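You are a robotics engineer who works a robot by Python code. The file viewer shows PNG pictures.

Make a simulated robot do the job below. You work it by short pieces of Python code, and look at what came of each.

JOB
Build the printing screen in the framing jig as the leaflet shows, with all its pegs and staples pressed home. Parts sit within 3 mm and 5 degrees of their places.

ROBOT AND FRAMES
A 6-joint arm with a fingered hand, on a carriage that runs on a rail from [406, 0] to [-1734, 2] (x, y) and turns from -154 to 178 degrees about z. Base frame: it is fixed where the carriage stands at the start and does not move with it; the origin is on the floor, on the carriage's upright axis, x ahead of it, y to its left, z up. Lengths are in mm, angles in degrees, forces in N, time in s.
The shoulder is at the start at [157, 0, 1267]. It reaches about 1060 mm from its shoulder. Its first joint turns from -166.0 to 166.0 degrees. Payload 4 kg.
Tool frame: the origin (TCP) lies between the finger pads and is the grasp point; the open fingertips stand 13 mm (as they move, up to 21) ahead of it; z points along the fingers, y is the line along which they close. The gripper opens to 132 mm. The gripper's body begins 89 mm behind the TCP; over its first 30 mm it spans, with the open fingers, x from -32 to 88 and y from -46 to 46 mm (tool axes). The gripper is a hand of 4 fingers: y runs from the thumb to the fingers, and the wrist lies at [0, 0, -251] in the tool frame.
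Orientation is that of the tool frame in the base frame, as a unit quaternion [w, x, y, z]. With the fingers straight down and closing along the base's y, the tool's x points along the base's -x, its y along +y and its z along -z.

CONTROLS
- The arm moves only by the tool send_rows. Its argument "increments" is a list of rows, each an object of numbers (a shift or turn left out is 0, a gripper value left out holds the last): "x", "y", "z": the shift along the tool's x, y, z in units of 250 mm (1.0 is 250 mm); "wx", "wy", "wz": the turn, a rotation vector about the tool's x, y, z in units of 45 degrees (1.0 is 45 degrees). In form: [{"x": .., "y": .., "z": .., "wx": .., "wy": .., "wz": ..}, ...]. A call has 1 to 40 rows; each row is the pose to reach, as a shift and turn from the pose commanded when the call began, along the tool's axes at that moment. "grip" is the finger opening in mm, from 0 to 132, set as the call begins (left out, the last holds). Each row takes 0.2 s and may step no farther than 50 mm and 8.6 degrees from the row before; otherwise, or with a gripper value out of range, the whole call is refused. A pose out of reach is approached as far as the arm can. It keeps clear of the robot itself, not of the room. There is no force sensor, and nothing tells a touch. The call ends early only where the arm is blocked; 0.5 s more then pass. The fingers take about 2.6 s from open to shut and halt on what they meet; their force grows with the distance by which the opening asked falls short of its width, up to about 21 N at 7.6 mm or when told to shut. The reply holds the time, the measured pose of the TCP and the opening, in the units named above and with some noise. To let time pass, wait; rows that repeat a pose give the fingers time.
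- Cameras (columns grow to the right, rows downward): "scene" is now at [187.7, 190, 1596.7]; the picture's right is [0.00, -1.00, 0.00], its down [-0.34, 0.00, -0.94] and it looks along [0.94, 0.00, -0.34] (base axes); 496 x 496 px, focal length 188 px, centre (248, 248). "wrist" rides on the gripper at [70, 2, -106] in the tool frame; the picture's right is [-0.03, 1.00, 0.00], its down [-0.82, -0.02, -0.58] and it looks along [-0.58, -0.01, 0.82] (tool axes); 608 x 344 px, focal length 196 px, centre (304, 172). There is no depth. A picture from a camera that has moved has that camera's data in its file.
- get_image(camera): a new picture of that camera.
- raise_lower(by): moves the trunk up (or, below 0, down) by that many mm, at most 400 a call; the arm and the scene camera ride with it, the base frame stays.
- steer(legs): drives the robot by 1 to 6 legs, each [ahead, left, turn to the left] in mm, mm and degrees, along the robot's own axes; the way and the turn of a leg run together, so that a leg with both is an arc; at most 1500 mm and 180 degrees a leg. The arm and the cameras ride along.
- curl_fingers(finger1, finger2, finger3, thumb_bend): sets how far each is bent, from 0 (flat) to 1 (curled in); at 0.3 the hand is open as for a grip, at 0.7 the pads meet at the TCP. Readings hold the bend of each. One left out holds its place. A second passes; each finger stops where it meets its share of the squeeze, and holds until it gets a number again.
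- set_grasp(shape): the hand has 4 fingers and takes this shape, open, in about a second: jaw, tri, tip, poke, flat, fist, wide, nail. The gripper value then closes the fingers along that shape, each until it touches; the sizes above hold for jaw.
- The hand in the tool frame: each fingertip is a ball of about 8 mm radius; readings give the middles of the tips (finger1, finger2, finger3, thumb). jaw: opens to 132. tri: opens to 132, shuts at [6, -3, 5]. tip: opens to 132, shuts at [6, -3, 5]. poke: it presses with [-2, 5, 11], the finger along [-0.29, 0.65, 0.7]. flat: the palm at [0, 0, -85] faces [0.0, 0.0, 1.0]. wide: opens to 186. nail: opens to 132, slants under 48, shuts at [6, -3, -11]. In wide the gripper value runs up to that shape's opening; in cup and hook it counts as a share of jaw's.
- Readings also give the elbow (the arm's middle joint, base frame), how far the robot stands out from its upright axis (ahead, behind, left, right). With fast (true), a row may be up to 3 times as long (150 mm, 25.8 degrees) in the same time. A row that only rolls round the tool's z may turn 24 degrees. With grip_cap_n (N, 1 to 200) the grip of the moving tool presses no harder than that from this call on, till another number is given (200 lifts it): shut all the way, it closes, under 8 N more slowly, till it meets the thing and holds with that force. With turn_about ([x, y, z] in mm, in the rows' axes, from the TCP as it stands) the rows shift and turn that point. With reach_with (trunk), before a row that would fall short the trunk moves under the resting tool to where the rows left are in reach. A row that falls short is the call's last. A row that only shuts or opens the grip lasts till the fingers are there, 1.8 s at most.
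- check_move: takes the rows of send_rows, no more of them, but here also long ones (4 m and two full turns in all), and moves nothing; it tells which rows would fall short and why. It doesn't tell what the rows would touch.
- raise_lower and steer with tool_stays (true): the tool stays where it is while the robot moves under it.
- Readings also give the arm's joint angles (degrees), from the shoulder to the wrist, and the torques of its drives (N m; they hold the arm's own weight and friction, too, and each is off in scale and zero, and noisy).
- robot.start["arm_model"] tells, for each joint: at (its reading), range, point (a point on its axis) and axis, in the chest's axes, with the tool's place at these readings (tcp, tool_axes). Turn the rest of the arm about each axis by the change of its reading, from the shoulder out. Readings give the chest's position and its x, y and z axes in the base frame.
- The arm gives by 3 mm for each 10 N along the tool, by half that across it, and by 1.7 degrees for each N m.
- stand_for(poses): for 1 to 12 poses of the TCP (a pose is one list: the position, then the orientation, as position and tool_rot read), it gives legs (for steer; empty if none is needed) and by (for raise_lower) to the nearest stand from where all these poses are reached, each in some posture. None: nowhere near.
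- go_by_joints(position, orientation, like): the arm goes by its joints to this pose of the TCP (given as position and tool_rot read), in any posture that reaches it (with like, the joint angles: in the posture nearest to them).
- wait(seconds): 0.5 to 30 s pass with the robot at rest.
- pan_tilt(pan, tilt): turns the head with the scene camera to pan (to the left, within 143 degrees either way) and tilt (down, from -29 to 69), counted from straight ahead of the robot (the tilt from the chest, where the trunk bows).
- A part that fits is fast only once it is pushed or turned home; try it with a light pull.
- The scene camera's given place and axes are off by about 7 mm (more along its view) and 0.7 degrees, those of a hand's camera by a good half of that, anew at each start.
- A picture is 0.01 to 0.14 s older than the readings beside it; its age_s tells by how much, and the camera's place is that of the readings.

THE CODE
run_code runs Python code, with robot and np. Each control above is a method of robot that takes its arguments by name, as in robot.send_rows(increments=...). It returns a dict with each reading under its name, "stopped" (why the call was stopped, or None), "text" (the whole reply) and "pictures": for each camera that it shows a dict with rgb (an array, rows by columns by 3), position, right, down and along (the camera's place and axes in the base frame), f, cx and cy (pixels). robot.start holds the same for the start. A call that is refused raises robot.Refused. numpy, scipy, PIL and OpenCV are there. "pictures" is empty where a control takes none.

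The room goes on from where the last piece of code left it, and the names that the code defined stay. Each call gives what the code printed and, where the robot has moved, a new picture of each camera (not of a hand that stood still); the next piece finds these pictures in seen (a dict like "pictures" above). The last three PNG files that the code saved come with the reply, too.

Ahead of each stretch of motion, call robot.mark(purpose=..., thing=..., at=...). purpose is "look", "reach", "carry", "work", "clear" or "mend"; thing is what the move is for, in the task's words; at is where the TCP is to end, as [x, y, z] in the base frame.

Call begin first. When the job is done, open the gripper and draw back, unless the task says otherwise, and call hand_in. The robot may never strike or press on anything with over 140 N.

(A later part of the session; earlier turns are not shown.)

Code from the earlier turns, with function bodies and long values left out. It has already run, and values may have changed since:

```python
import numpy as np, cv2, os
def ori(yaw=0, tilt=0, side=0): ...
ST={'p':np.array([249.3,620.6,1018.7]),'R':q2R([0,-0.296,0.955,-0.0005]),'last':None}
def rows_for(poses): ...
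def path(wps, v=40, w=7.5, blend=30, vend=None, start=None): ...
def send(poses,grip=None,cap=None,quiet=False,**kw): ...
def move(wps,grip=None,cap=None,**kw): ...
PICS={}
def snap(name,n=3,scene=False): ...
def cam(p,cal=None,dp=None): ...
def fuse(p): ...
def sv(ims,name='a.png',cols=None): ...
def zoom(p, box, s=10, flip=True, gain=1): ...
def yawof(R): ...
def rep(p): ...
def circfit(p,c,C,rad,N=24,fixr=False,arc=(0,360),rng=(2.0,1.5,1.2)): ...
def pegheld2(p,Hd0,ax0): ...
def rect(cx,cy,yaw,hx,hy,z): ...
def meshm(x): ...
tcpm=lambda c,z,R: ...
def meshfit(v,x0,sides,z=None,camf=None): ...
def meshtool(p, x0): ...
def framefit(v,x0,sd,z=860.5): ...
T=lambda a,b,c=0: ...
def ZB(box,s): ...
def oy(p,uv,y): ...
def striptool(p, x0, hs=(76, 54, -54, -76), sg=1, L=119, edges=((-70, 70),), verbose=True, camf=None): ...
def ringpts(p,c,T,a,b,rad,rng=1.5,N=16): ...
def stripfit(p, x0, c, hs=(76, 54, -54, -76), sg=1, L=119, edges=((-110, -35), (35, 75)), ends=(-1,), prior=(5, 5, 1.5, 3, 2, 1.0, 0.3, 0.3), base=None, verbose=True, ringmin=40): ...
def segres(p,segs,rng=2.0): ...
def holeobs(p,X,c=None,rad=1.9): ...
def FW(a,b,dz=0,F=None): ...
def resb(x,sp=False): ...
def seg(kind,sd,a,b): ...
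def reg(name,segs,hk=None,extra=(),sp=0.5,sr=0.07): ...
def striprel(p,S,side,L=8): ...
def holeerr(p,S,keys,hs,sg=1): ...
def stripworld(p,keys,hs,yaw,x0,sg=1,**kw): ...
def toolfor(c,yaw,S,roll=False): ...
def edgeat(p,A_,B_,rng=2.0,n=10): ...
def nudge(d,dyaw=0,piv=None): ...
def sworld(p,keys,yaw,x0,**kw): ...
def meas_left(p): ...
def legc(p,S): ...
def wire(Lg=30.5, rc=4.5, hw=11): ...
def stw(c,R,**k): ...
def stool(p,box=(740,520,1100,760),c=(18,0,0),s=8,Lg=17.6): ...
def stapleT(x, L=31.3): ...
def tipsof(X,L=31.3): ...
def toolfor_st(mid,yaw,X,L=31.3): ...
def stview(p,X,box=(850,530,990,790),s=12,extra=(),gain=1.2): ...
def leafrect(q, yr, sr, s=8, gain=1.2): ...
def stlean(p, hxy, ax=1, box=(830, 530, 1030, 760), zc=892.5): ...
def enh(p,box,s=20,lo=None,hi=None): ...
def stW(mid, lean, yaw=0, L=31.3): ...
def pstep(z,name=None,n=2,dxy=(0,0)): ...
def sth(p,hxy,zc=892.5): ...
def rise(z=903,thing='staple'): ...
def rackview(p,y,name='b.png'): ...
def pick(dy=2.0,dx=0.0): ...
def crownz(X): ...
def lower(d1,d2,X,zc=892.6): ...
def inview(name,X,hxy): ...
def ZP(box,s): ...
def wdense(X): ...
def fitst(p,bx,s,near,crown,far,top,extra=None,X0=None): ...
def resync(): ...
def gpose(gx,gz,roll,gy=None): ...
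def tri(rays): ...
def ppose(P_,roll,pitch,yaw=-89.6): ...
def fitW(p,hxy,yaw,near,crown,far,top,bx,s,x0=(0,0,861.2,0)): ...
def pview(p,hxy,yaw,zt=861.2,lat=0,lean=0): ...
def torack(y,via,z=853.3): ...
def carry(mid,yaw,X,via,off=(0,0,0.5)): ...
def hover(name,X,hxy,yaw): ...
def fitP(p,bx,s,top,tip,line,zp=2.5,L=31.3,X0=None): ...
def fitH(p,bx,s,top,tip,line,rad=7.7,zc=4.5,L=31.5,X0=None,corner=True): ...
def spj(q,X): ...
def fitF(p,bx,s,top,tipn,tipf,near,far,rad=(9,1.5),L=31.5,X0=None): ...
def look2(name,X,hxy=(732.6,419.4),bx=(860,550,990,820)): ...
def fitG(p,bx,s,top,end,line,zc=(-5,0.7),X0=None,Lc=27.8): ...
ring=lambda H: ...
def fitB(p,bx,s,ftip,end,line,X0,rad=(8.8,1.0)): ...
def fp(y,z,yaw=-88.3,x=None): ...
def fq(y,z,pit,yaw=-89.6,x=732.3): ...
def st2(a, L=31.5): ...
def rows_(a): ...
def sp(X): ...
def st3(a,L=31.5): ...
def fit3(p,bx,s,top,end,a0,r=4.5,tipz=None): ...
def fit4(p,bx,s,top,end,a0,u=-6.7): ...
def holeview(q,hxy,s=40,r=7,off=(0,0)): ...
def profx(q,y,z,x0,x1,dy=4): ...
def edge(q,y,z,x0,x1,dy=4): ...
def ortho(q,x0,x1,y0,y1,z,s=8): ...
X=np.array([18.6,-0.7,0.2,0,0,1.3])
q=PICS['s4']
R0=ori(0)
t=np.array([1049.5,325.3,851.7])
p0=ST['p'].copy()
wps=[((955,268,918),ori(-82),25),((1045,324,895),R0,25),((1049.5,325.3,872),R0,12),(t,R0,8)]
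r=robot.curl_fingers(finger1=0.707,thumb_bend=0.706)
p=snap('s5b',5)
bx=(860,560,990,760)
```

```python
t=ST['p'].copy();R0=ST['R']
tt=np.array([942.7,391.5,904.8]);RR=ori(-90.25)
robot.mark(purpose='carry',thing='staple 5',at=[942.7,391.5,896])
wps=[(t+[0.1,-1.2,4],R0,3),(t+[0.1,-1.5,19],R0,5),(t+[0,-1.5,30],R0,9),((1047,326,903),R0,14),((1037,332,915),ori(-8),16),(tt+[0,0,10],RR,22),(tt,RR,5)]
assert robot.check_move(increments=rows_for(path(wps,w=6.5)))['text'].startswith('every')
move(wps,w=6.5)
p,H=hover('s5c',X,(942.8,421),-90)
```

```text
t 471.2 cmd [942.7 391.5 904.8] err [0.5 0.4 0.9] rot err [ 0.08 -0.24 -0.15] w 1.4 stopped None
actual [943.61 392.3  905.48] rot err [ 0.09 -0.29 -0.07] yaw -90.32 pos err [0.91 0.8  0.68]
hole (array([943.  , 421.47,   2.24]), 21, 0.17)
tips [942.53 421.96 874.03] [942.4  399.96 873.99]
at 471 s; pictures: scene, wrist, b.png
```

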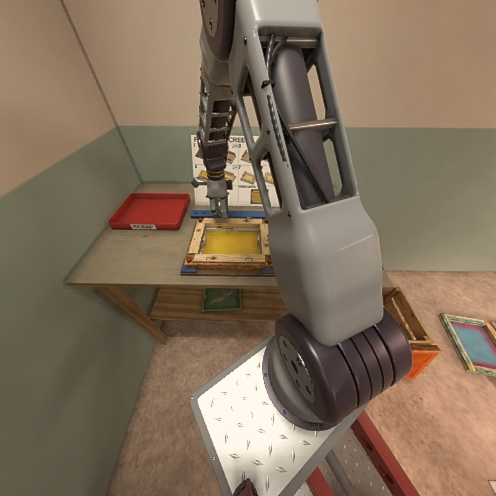

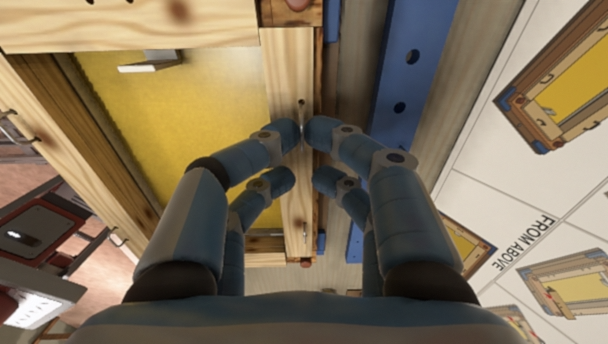

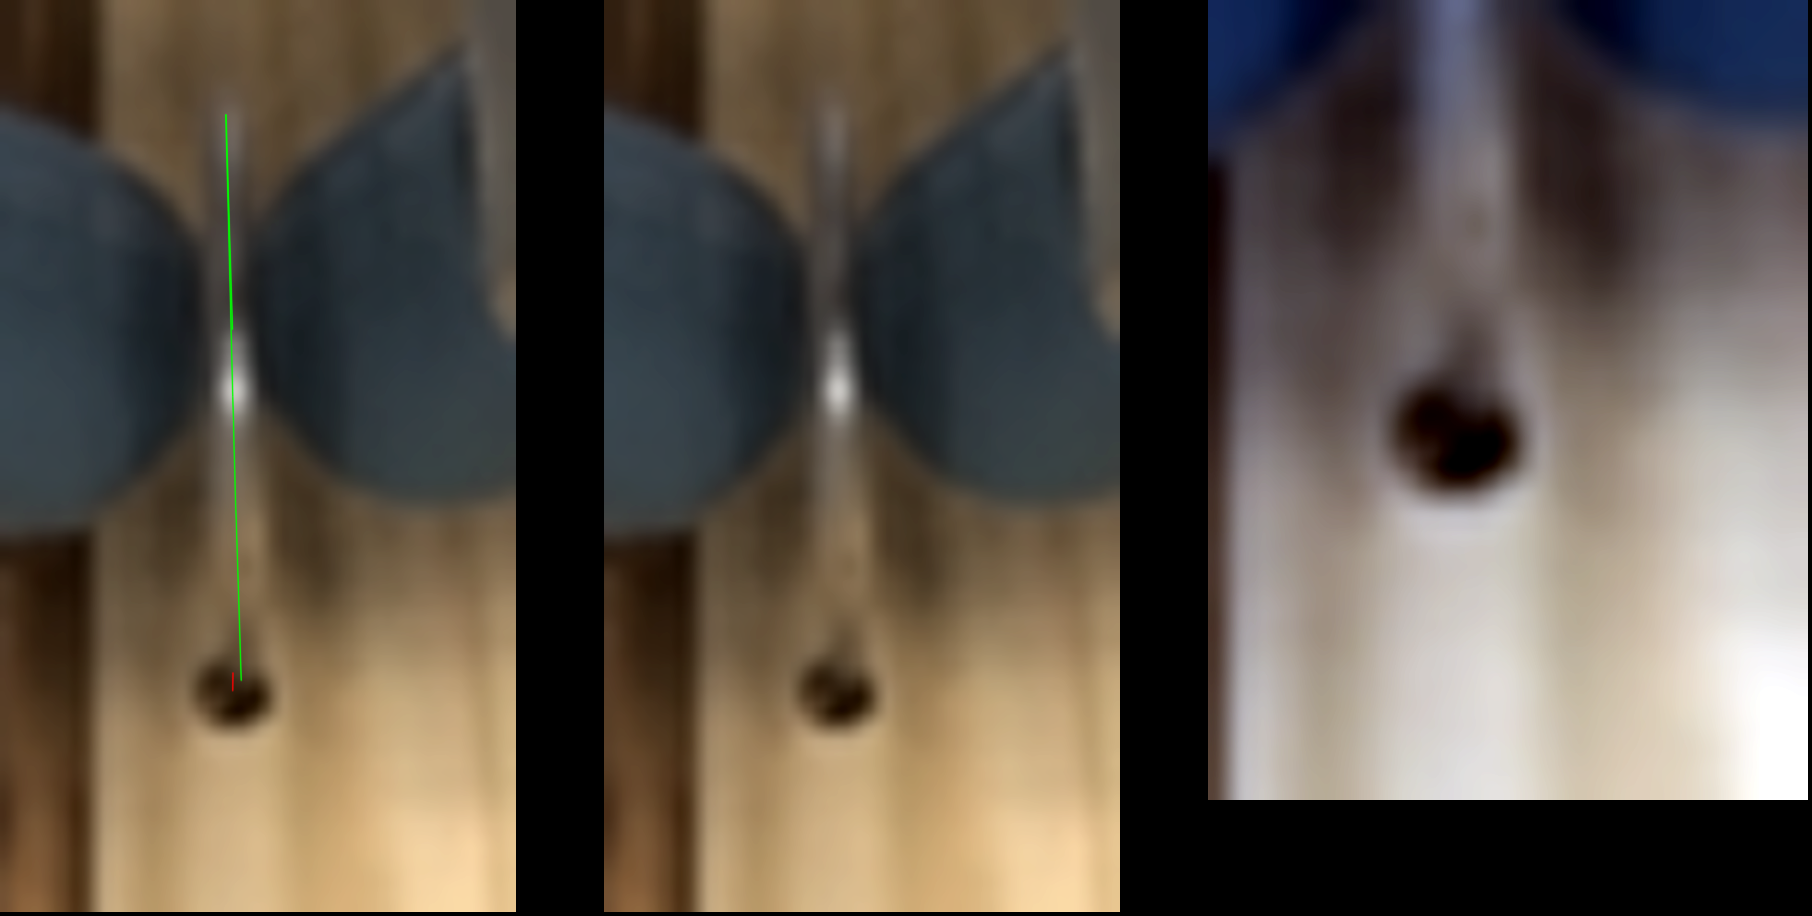

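```python
p0=ST['p'].copy();R0=ST['R']
move([(p0+[0,0,-6],R0,3),(p0+[0,0,-11.2],R0,3)])
p=snap('s5d',5);fuse(p);rep(p);pview(p,(943,421.3),-90,zt=865.5,lat=-0.5,lean=0)
```

```text
t 472.8 cmd [942.7 391.5 893.6] err [-0.4  0.7  0. ] rot err [-0.   -0.16  0.09] w 1.4 stopped None
actual [943.17 392.38 893.76] rot err [-0.01 -0.21  0.06] yaw -90.19 pos err [0.47 0.88 0.16]
hole [942.13 421.6 ] pinch along,lat 0.22 1.12 z 888.8
at 473 s; pictures: scene, wrist, b.png
```

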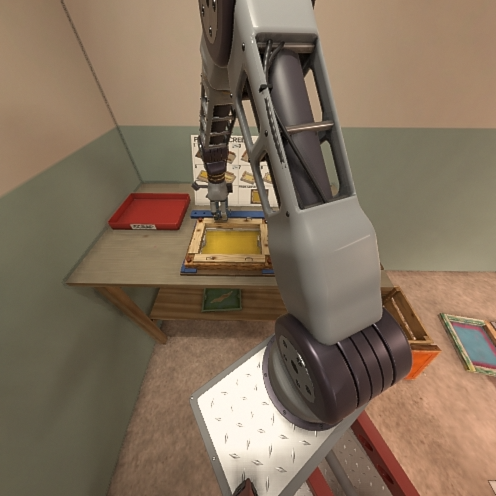

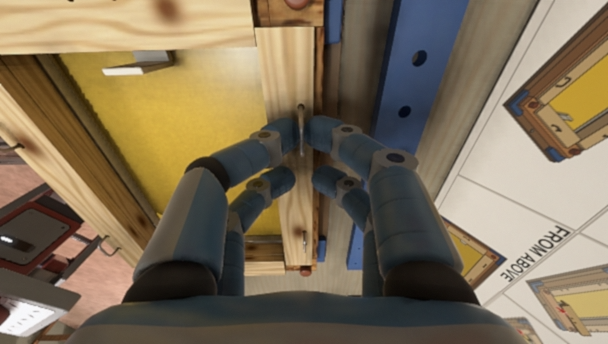

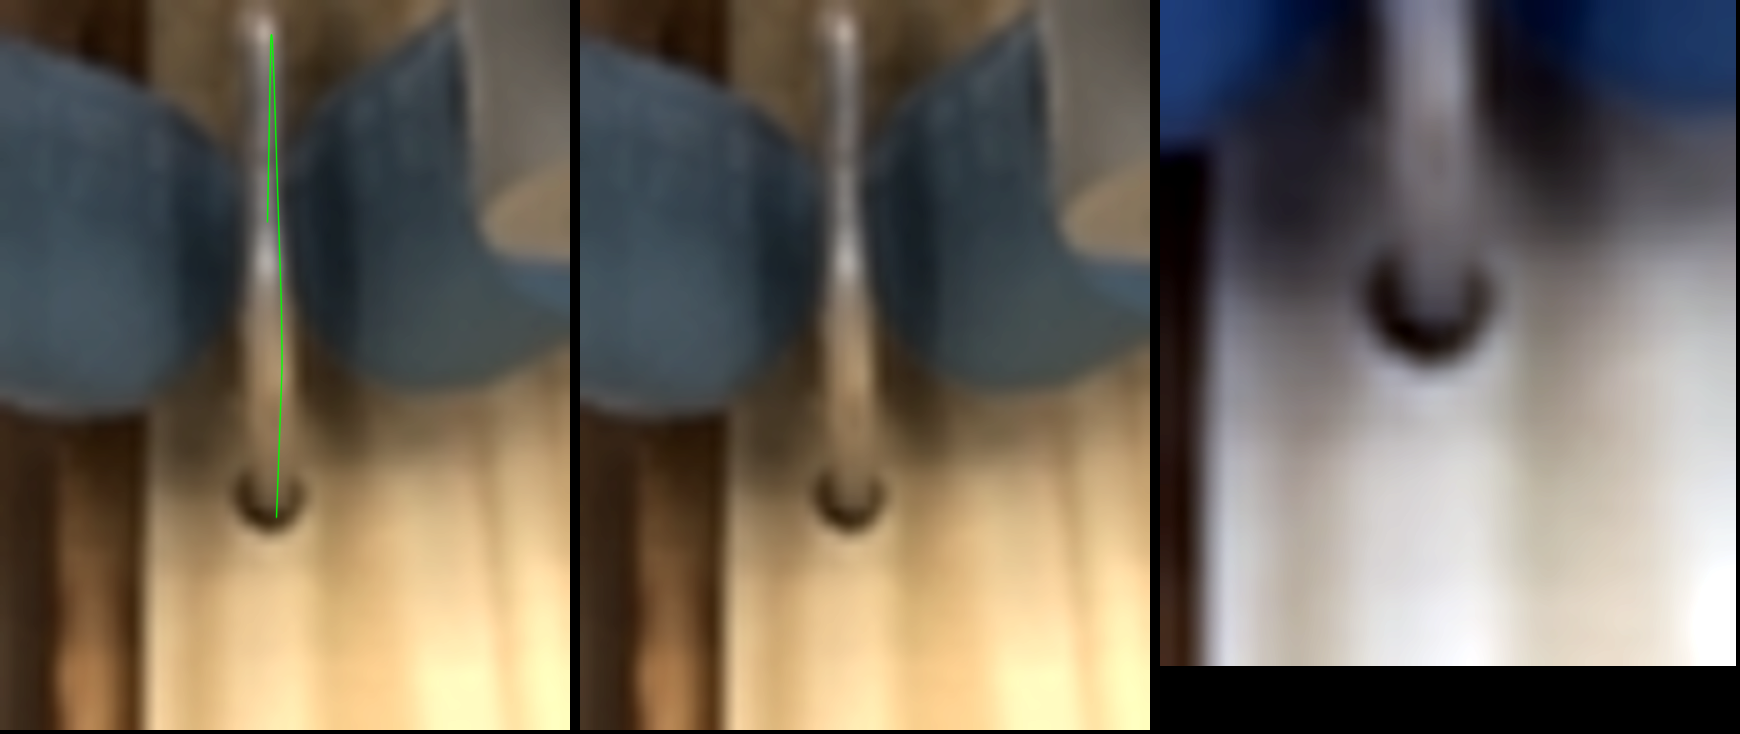

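```python
p0=ST['p'].copy();t=p0+[-0.4,0,17.9]
robot.mark(purpose='reach',thing='staple 5',at=[float(v) for v in t])
send([(p0+v,R0) for v in np.array([(0,0,0),(0,0,1),(0,0,4),(-0.1,0,9),(-0.2,0,14),(-0.4,0,17),(-0.4,0,17.9)])],grip=6.5,cap=200)
p=snap('s5e',4);fuse(p);rep(p)
robot.mark(purpose='work',thing='staple 5',at=[942.3,392,892])
send([(t+[0,0,-0.5],R0)]*2,grip=0,cap=200)
p=pstep(899,'s5f',n=6,dxy=(-0.2,0));rep(p)
pview(p,(942.5,421.3),-90,zt=858,lat=-0.5,lean=0)
```

```text
t 474.5 cmd [942.3 391.5 911.5] err [-1.2  1.1 -0.5] rot err [-0.   -0.16  0.09] w 6.9 stopped None
actual [942.11 392.   911.48] rot err [-0.03 -0.25  0.08] yaw -90.17 pos err [-0.19  0.5  -0.02]
t 475.6 cmd [942.3 391.5 911. ] err [-1.1  1.1  0.1] rot err [-0.   -0.16  0.09] w 0.0 stopped None
cmd [942.1 391.5 899. ] pos [943.5, 392.2, 902.3] over 3.3 tq -28.61 -7.54 tips [18.2, 2.3, 4.6] [18.8, -3.1, 5.0]
actual [943.7  392.34 902.86] rot err [ 0.23 -0.33 -0.  ] yaw -90.25 pos err [1.6  0.84 3.86]
hole [942.85 421.05] pinch along,lat -0.31 0.95 z 897.9
at 477 s; pictures: scene, wrist, b.png
```

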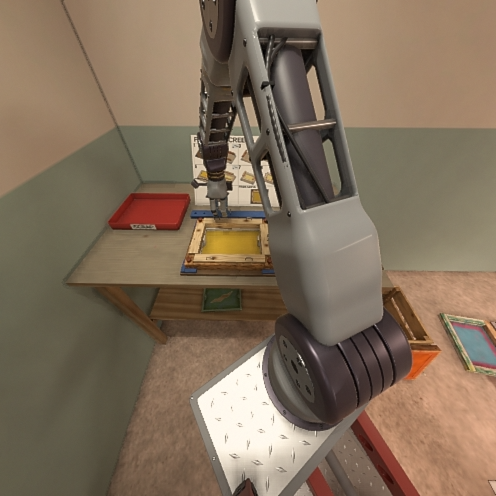

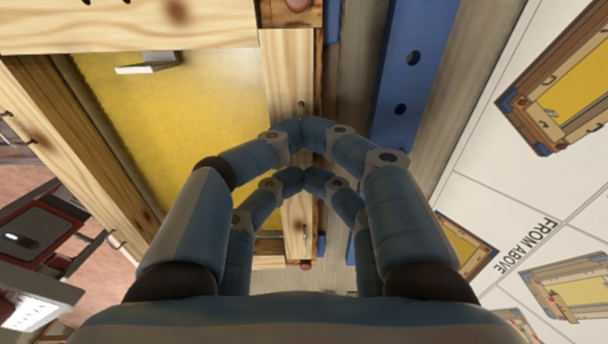

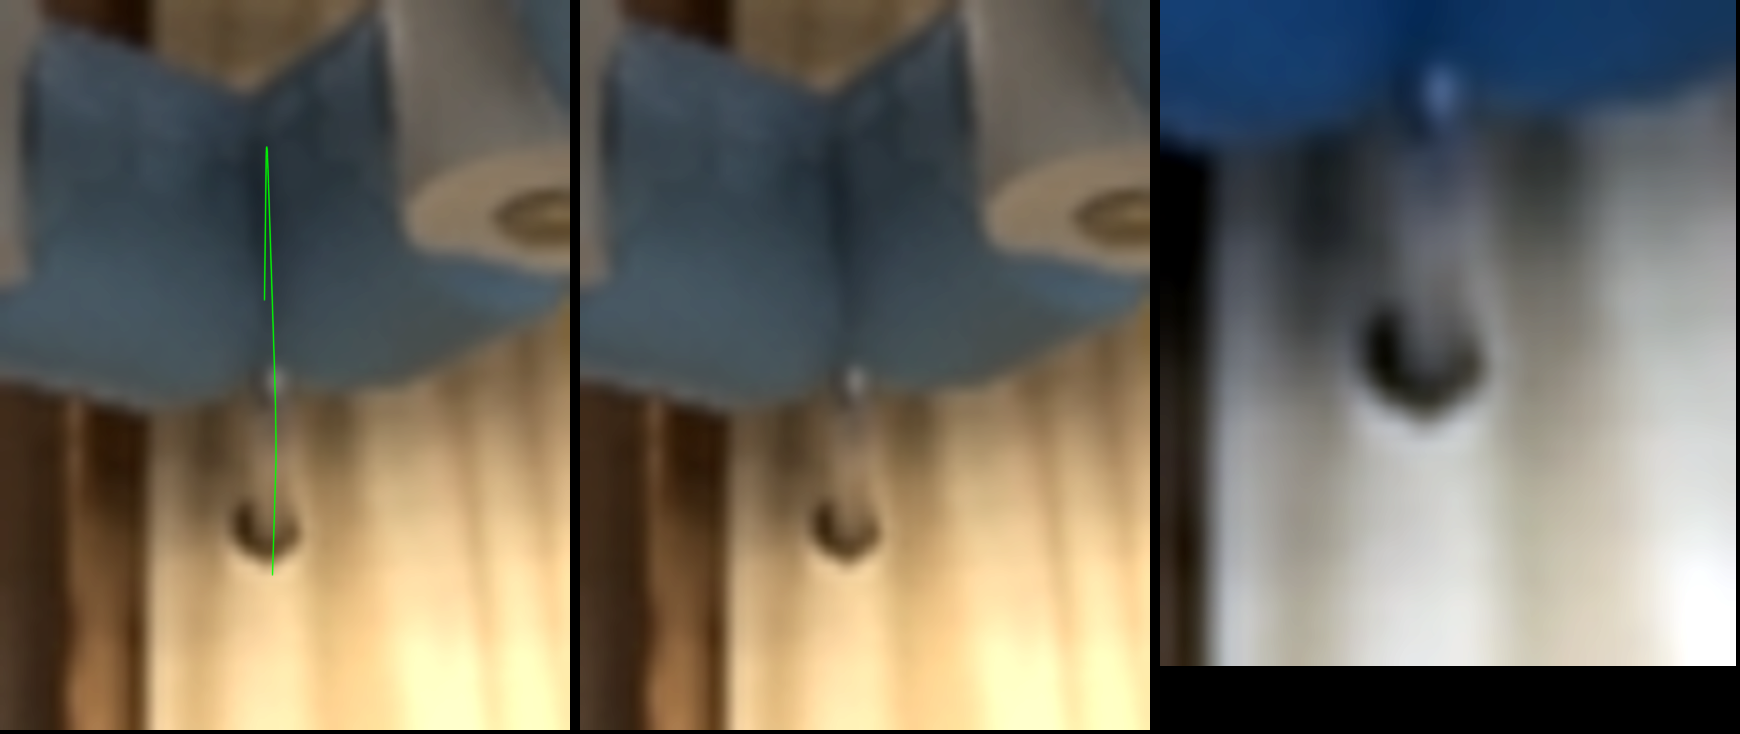

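```python
p0=pstep(883.5,'s5g',n=6);rep(p0)
p=pstep(881,'s5h',n=2);rep(p)
bx=(860,620,970,760)
sv([enh(PICS['s4n'],bx,14),enh(p0,bx,14),enh(p,bx,14)],'b.png',3)
print(circfit(p,cam(p),(942.6,421.3,870.3),2.3,fixr=True))
```

```text
cmd [942.1 391.5 883.5] pos [943.3, 391.9, 893.4] over 9.9 tq -14.55 -0.69 tips [18.2, 2.3, 4.6] [18.8, -3.1, 5.0]
actual [944.62 392.13 893.65] rot err [ 0.73 -0.66 -0.02] yaw -90.26 pos err [ 2.52  0.63 10.15]
cmd [942.1 391.5 881. ] pos [943.5, 392.0, 893.1] over 12.1 tq -10.88 0.5 tips [18.0, 2.8, 2.9] [17.8, -3.1, 2.5]
actual [943.71 392.21 893.41] rot err [ 0.97 -0.56  0.02] yaw -90.23 pos err [ 1.61  0.71 12.41]
(array([942.36, 421.37,   2.3 ]), 18, 0.06)
at 479 s; pictures: scene, wrist, b.png
```

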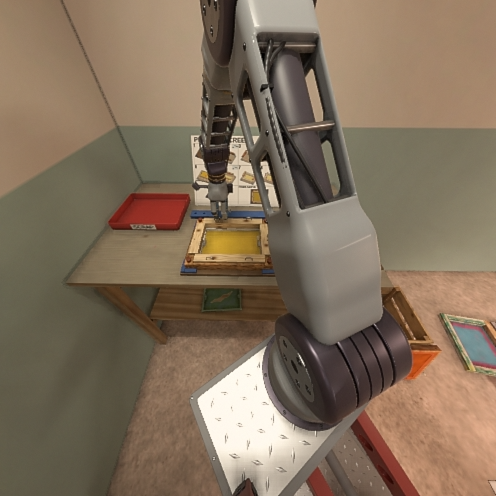

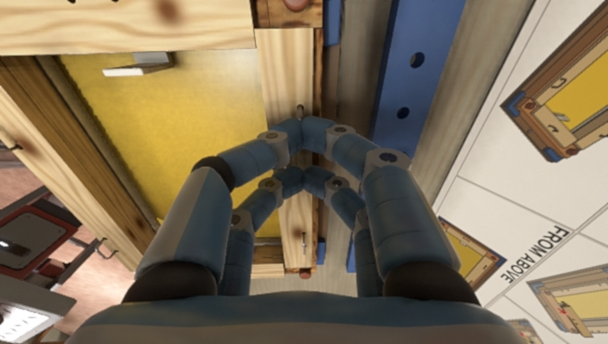

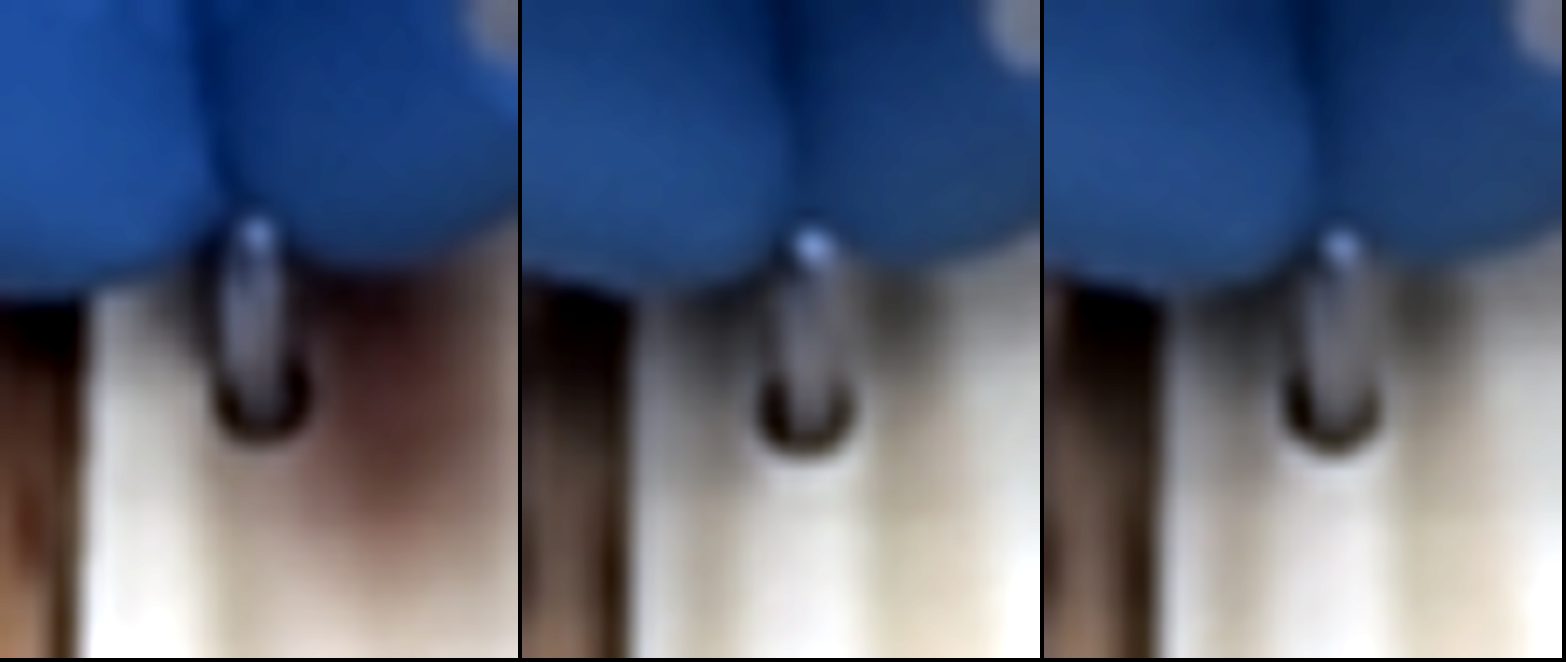

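```python
for k in ['s3s','s3r','s3z','s3y']:
    q=PICS[k]
    try:
        h1=circfit(q,cam(q),(826.5,479.5,870.3),2.3,fixr=True)[0];h2=circfit(q,cam(q),(848.5,479.5,870.3),2.3,fixr=True)[0]
        g1=circfit(q,cam(q),(731.3,479.7,873),7)[0]
        print(k,h1[:2],h2[:2],'peg',g1,'mid-peg',((h1+h2)/2-g1)[:2].round(2))
    except Exception as e:print(k,e)
R0=ori(0);t=np.array([1049.7,364.7,851.7]);p0=ST['p'].copy()
robot.mark(purpose='clear',thing='staple 5',at=[942,391.5,905])
move([(np.r_[p0[:2],905],ST['R'],12)])
wps=[((955,388,918),ori(-82),25),((1045,365,895),R0,25),((1049.7,364.7,872),R0,12),(t,R0,8)]
assert robot.check_move(increments=rows_for(path(wps)))['text'].startswith('every')
robot.mark(purpose='reach',thing='staple 6',at=[float(v) for v in t])
move(wps,grip=11,cap=10)
p=snap('s6a',5);fuse(p);rep(p);print(ST['last']['fingertips']);rackview(p,364.3)
```

```text
s3s [827.92 480.37] [850.05 480.39] peg [730.89 479.53   7.16] mid-peg [108.09   0.85]
s3r [827.89 480.93] [849.96 481.03] peg [730.92 480.02   7.39] mid-peg [108.     0.96]
s3z [828.02 480.2 ] [850.16 480.15] peg [731.25 479.35   7.35] mid-peg [107.84   0.82]
s3y [827.9  480.88] [849.92 480.96] peg [731.41 480.54   7.04] mid-peg [107.5    0.38]
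t 480.3 cmd [942.1 391.5 905. ] err [-0.5  0.7 -0.4] rot err [ 0.08 -0.24  0.09] w 0.0 stopped None
t 484.4 cmd [1049.7  364.7  851.7] err [-0.6 -0.5  0.6] rot err [0.23 0.   0.11] w 10.4 stopped None
actual [1049.44  364.29  852.37] rot err [ 0.27 -0.02  0.15] yaw 0.15 pos err [-0.26 -0.41  0.67]
[[18.3, 13.1, 5.0], [-18.4, 12.1, 5.1], [-17.7, -13.0, 4.4], [18.0, -13.1, 5.4]]
at 484 s; pictures: scene, wrist, b.png
```

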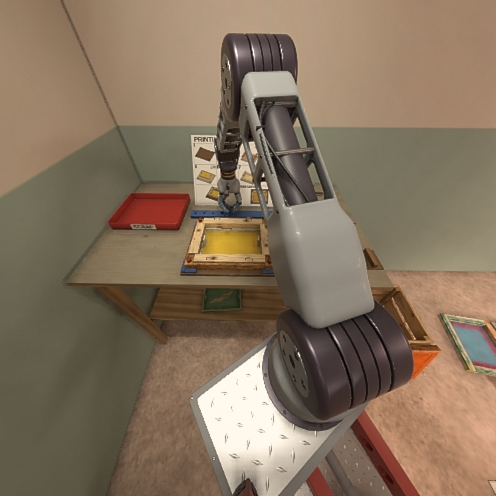

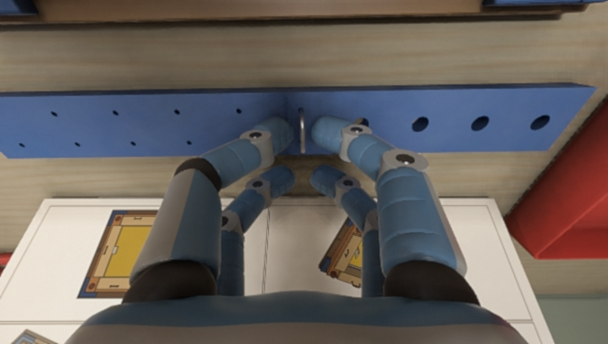

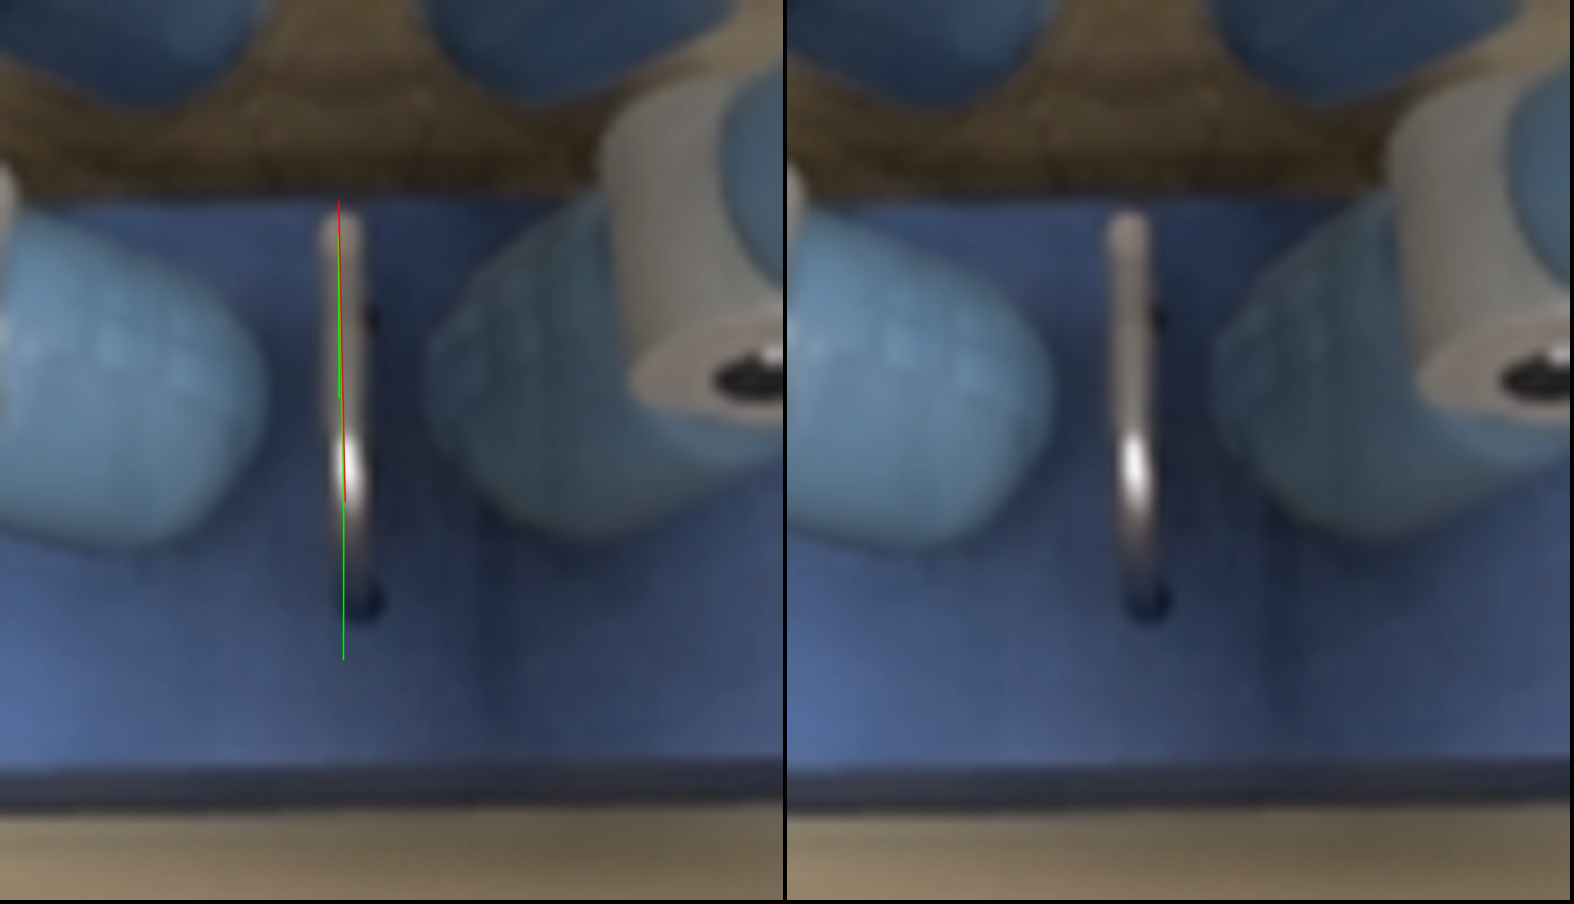

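```python
r=robot.curl_fingers(finger1=0.707,thumb_bend=0.706);ST['last']=r
print(r['clock'],r['bend'],r['fingertips'],r['gripper_width'])
p=snap('s6b',5);fuse(p);rep(p);bx=(860,560,990,760)
sv([zoom(p,bx,12,gain=1.5),zoom(PICS['s4d'],bx,12,gain=1.5)],'b.png',2)
for k in ['s3s','s3r','s3z']:
    q=PICS[k];print(k,[circfit(q,cam(q),(944,y_,870.3),2.3,fixr=True)[0][:2] for y_ in (399,421)])
sv([ortho(PICS[k],715,965,440,505,870.3,6) for k in ['s3s','s3y']]+[ortho(PICS['s5c'],715,965,440,505,870.3,6)],'a.png',1)
```

```text
485.3 [0.7, 0.67, 0.67, 0.69] [[18.6, 8.0, 4.1], [-18.4, 12.1, 5.1], [-17.7, -13.0, 4.4], [18.4, -7.8, 5.1]] 1.2
actual [1049.45  364.24  852.48] rot err [ 0.27 -0.03  0.14] yaw 0.14 pos err [-0.25 -0.46  0.78]
s3s [array([943.77, 400.1 ]), array([943.75, 422.21])]
s3r [array([943.77, 400.55]), array([943.76, 422.68])]
s3z [array([943.75, 399.76]), array([943.82, 421.89])]
at 485 s; pictures: scene, wrist, b.png, a.png
```

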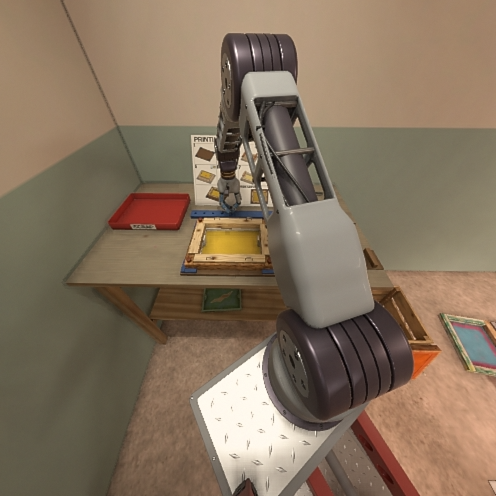

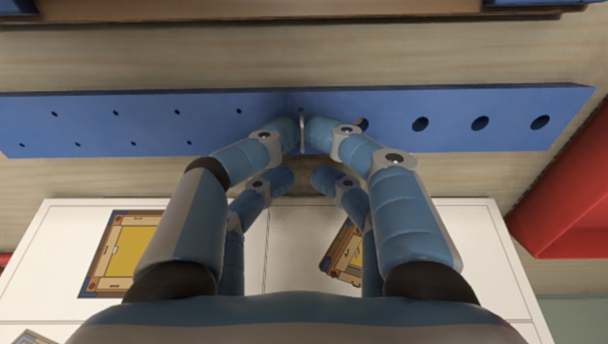

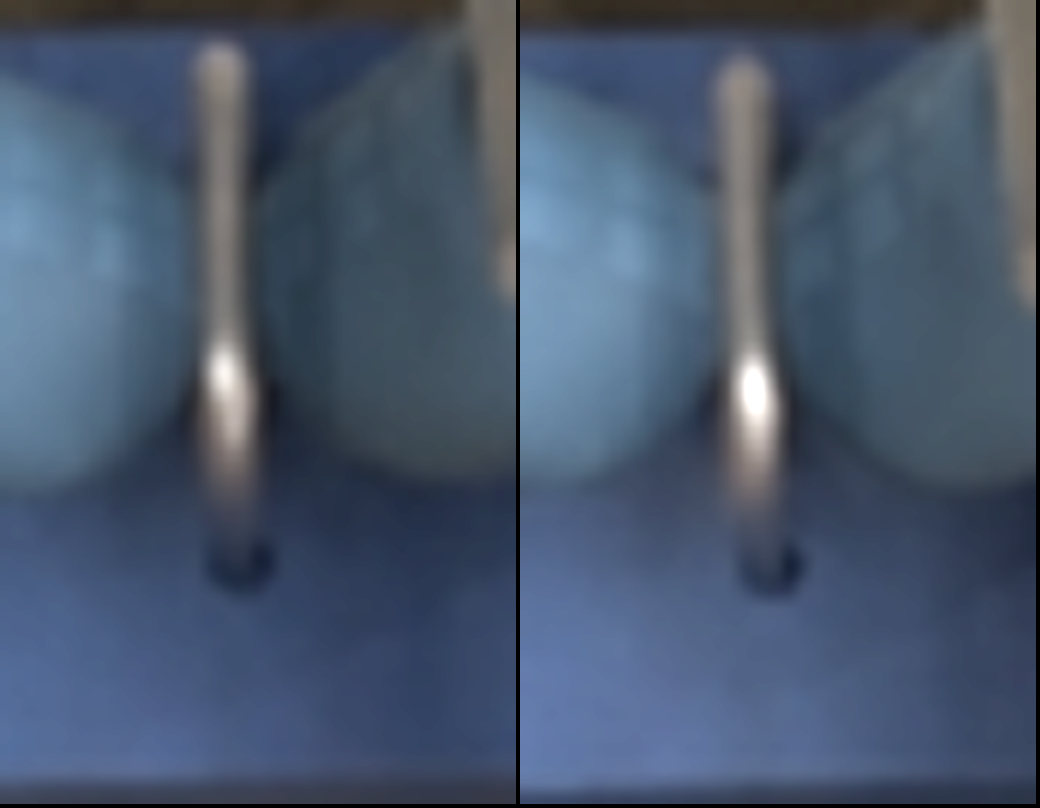

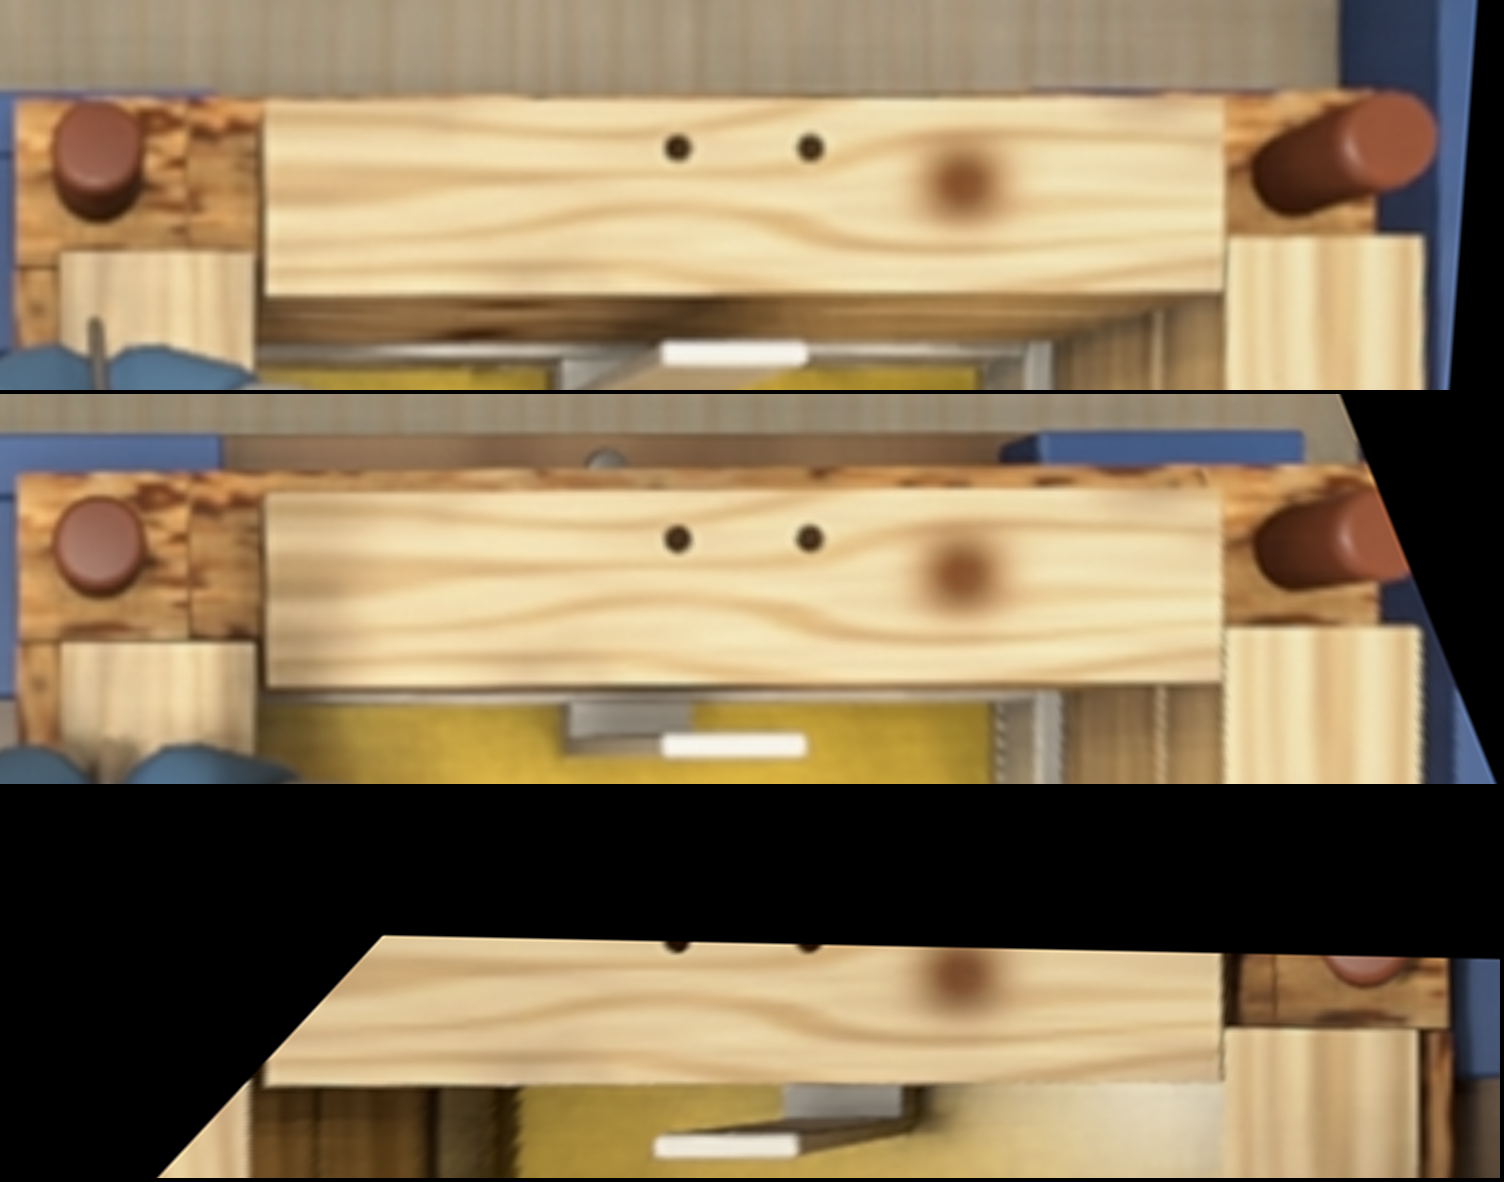

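```python
t=ST['p'].copy();R0=ST['R']
robot.mark(purpose='carry',thing='staple 6',at=[856,480,894])
wps=[(t+[0.1,0,4],R0,3),(t+[0.1,0,19],R0,5),(t+[0,0,30],R0,9),((1047,367,908),R0,14),((1035,378,924),R0,16),((950,462,924),R0,24),((909,478.5,912),R0,14)]
assert robot.check_move(increments=rows_for(path(wps)))['text'].startswith('every')
move(wps)
p=snap('s6c',6);fuse(p);rep(p);print(cam(p)[0])
sv([holeview(p,(x_,479.8),s=36,r=7,off=(-1.9,0)) for x_ in (827.8,849.8)],'b.png',2)
print(circfit(p,cam(p),(942.5,479.8,872.6),7))
```

```text
t 489.5 cmd [909.  478.5 912. ] err [-0.4 -1.   0.2] rot err [ 0.23 -0.11  0.  ] w 1.4 stopped None
actual [908.99 478.23 912.19] rot err [ 0.22 -0.05  0.11] yaw 0.11 pos err [-0.01 -0.27  0.19]
[ 838.60500332  479.15457755 1020.7066357 ]
[ 838.6  479.2 1020.7] [827.54 478.84]
[ 838.6  479.2 1020.7] [849.56 478.88]
(array([941.96, 479.12,   7.43]), 18, 0.24)
at 490 s; pictures: scene, wrist, b.png
```

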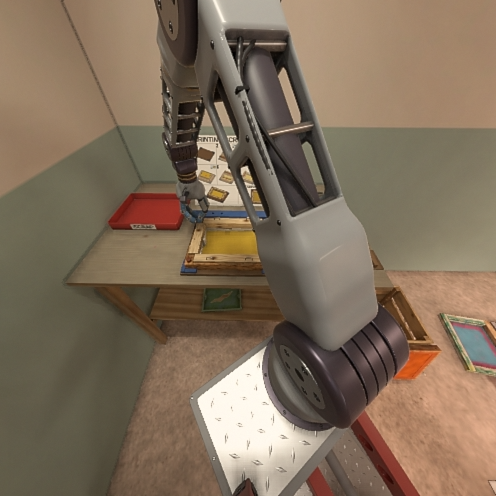

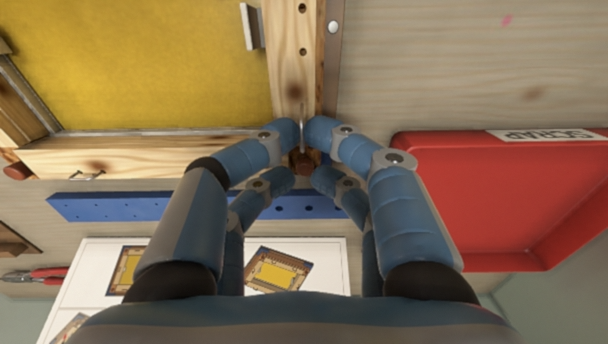

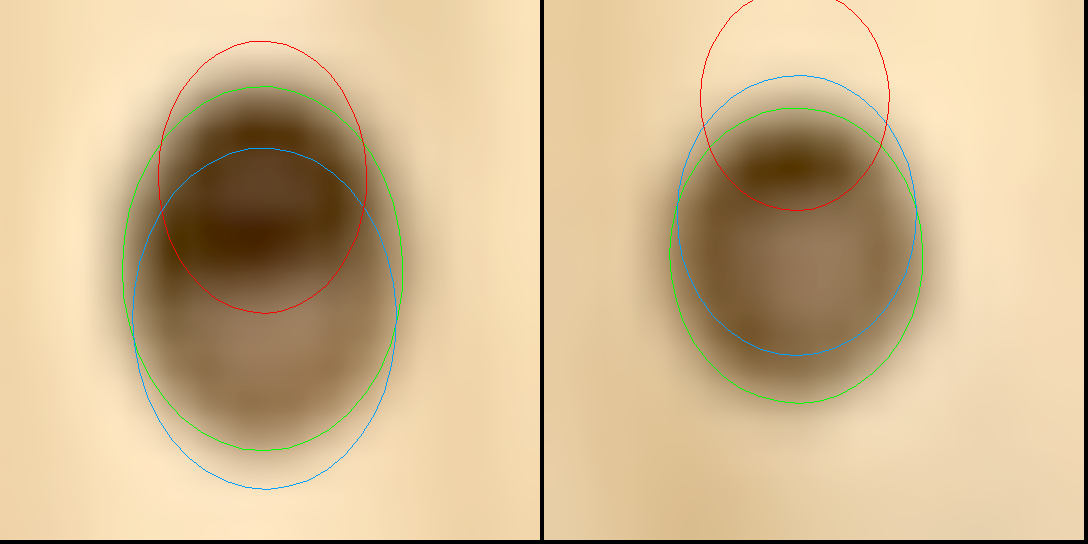

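```python
X=np.array([18.0,-0.5,0.2,0,0,0.7])
tt=np.array([856.0,479.9,904.8])
move([((875,479.7,910),R0,14),(tt+[2,0,2.5],R0,8),(tt,R0,3)])
p,H=hover('s6d',X,(827.5,479),0)
```

```text
t 491.9 cmd [856.  479.9 904.8] err [-0.1 -0.1  0.6] rot err [0.23 0.   0.11] w 1.4 stopped None
actual [855.82 480.75 905.23] rot err [ 0.24 -0.07  0.12] yaw 0.12 pos err [-0.18  0.85  0.43]
hole (array([828.32, 479.82,   2.36]), 23, 0.17)
tips [826.86 479.94 873.69] [848.86 479.98 873.72]
at 492 s; pictures: scene, wrist, b.png
```

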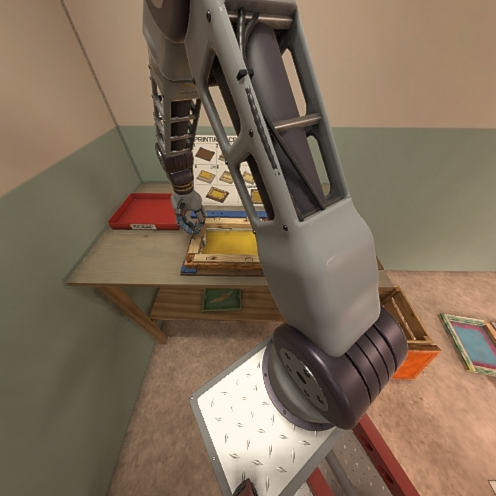

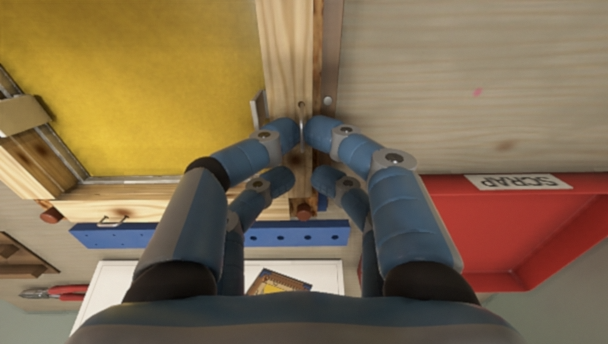

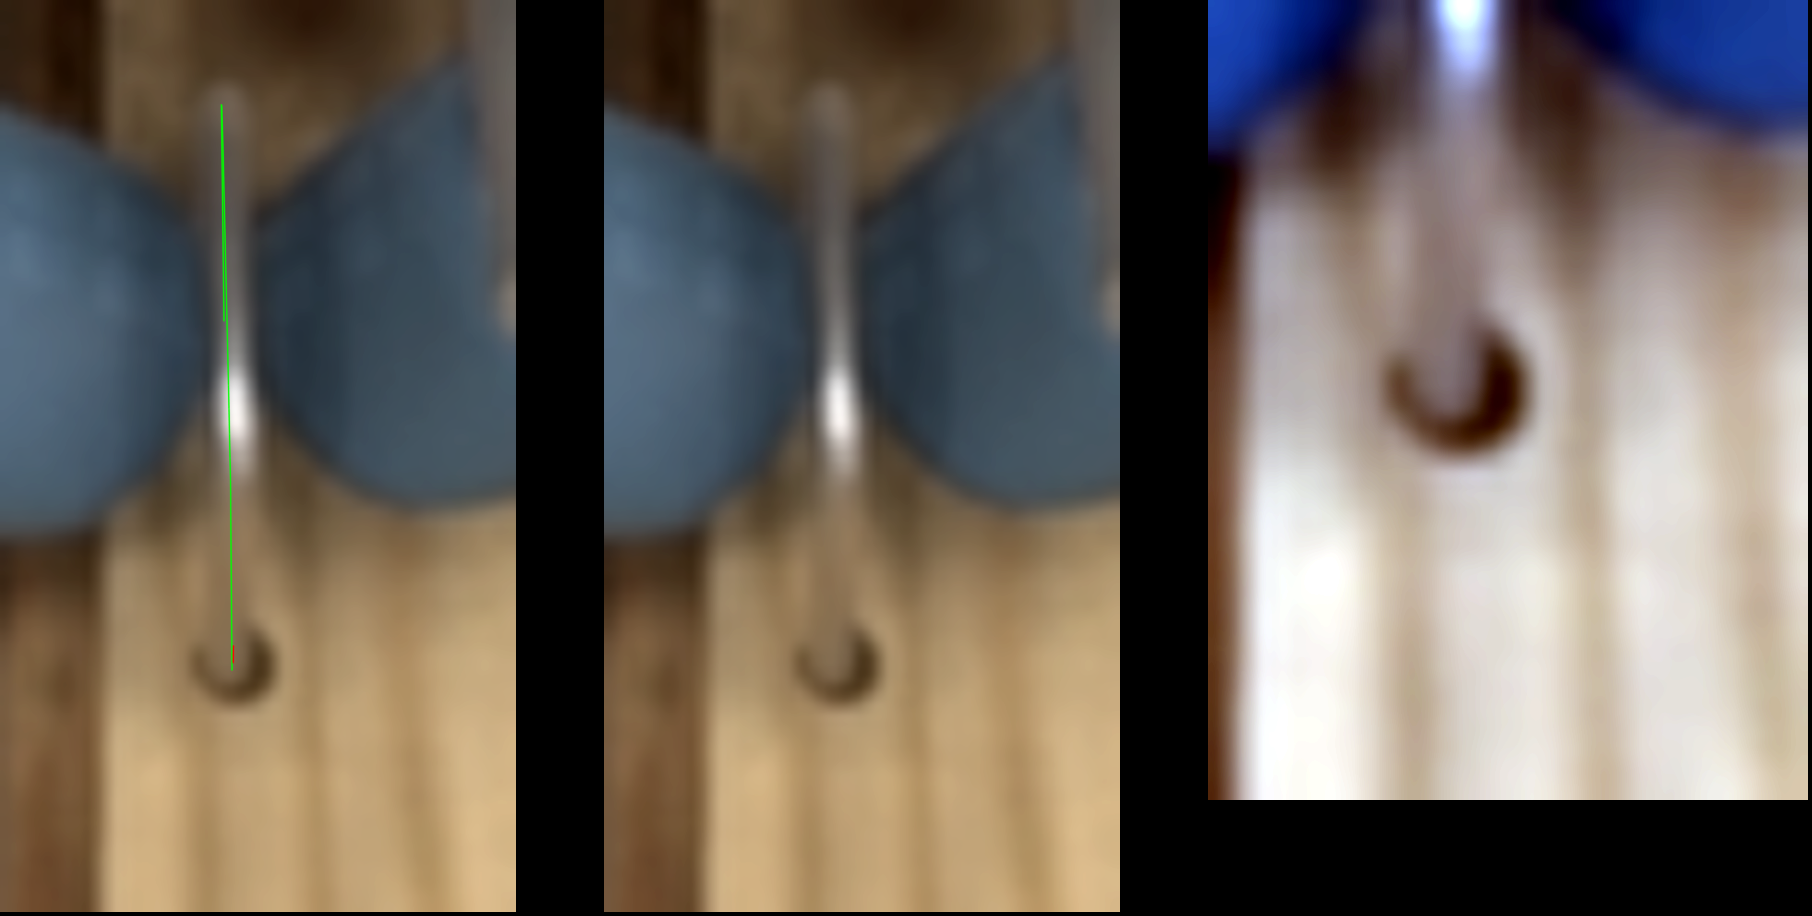

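```python
p0=ST['p'].copy();R0=ST['R'];d=np.array([0.5,-0.3,0])
move([(p0+d+[0,0,-1.5],R0,1.5),(p0+d+[0,0,-6],R0,3),(p0+d+[-0.3,0,-12.3],R0,3)])
p=snap('s6e',5);fuse(p);rep(p);pview(p,(827.8,479.3),0,zt=865.5,lat=0,lean=0)
```

```text
t 493.7 cmd [856.2 479.6 892.5] err [-0.6  0.1  0.8] rot err [0.23 0.   0.11] w 1.4 stopped None
actual [856.26 479.89 893.28] rot err [ 0.27 -0.03  0.14] yaw 0.14 pos err [0.06 0.29 0.78]
hole [827.86 478.81] pinch along,lat -0.6 1.06 z 888.3
at 494 s; pictures: scene, wrist, b.png
```

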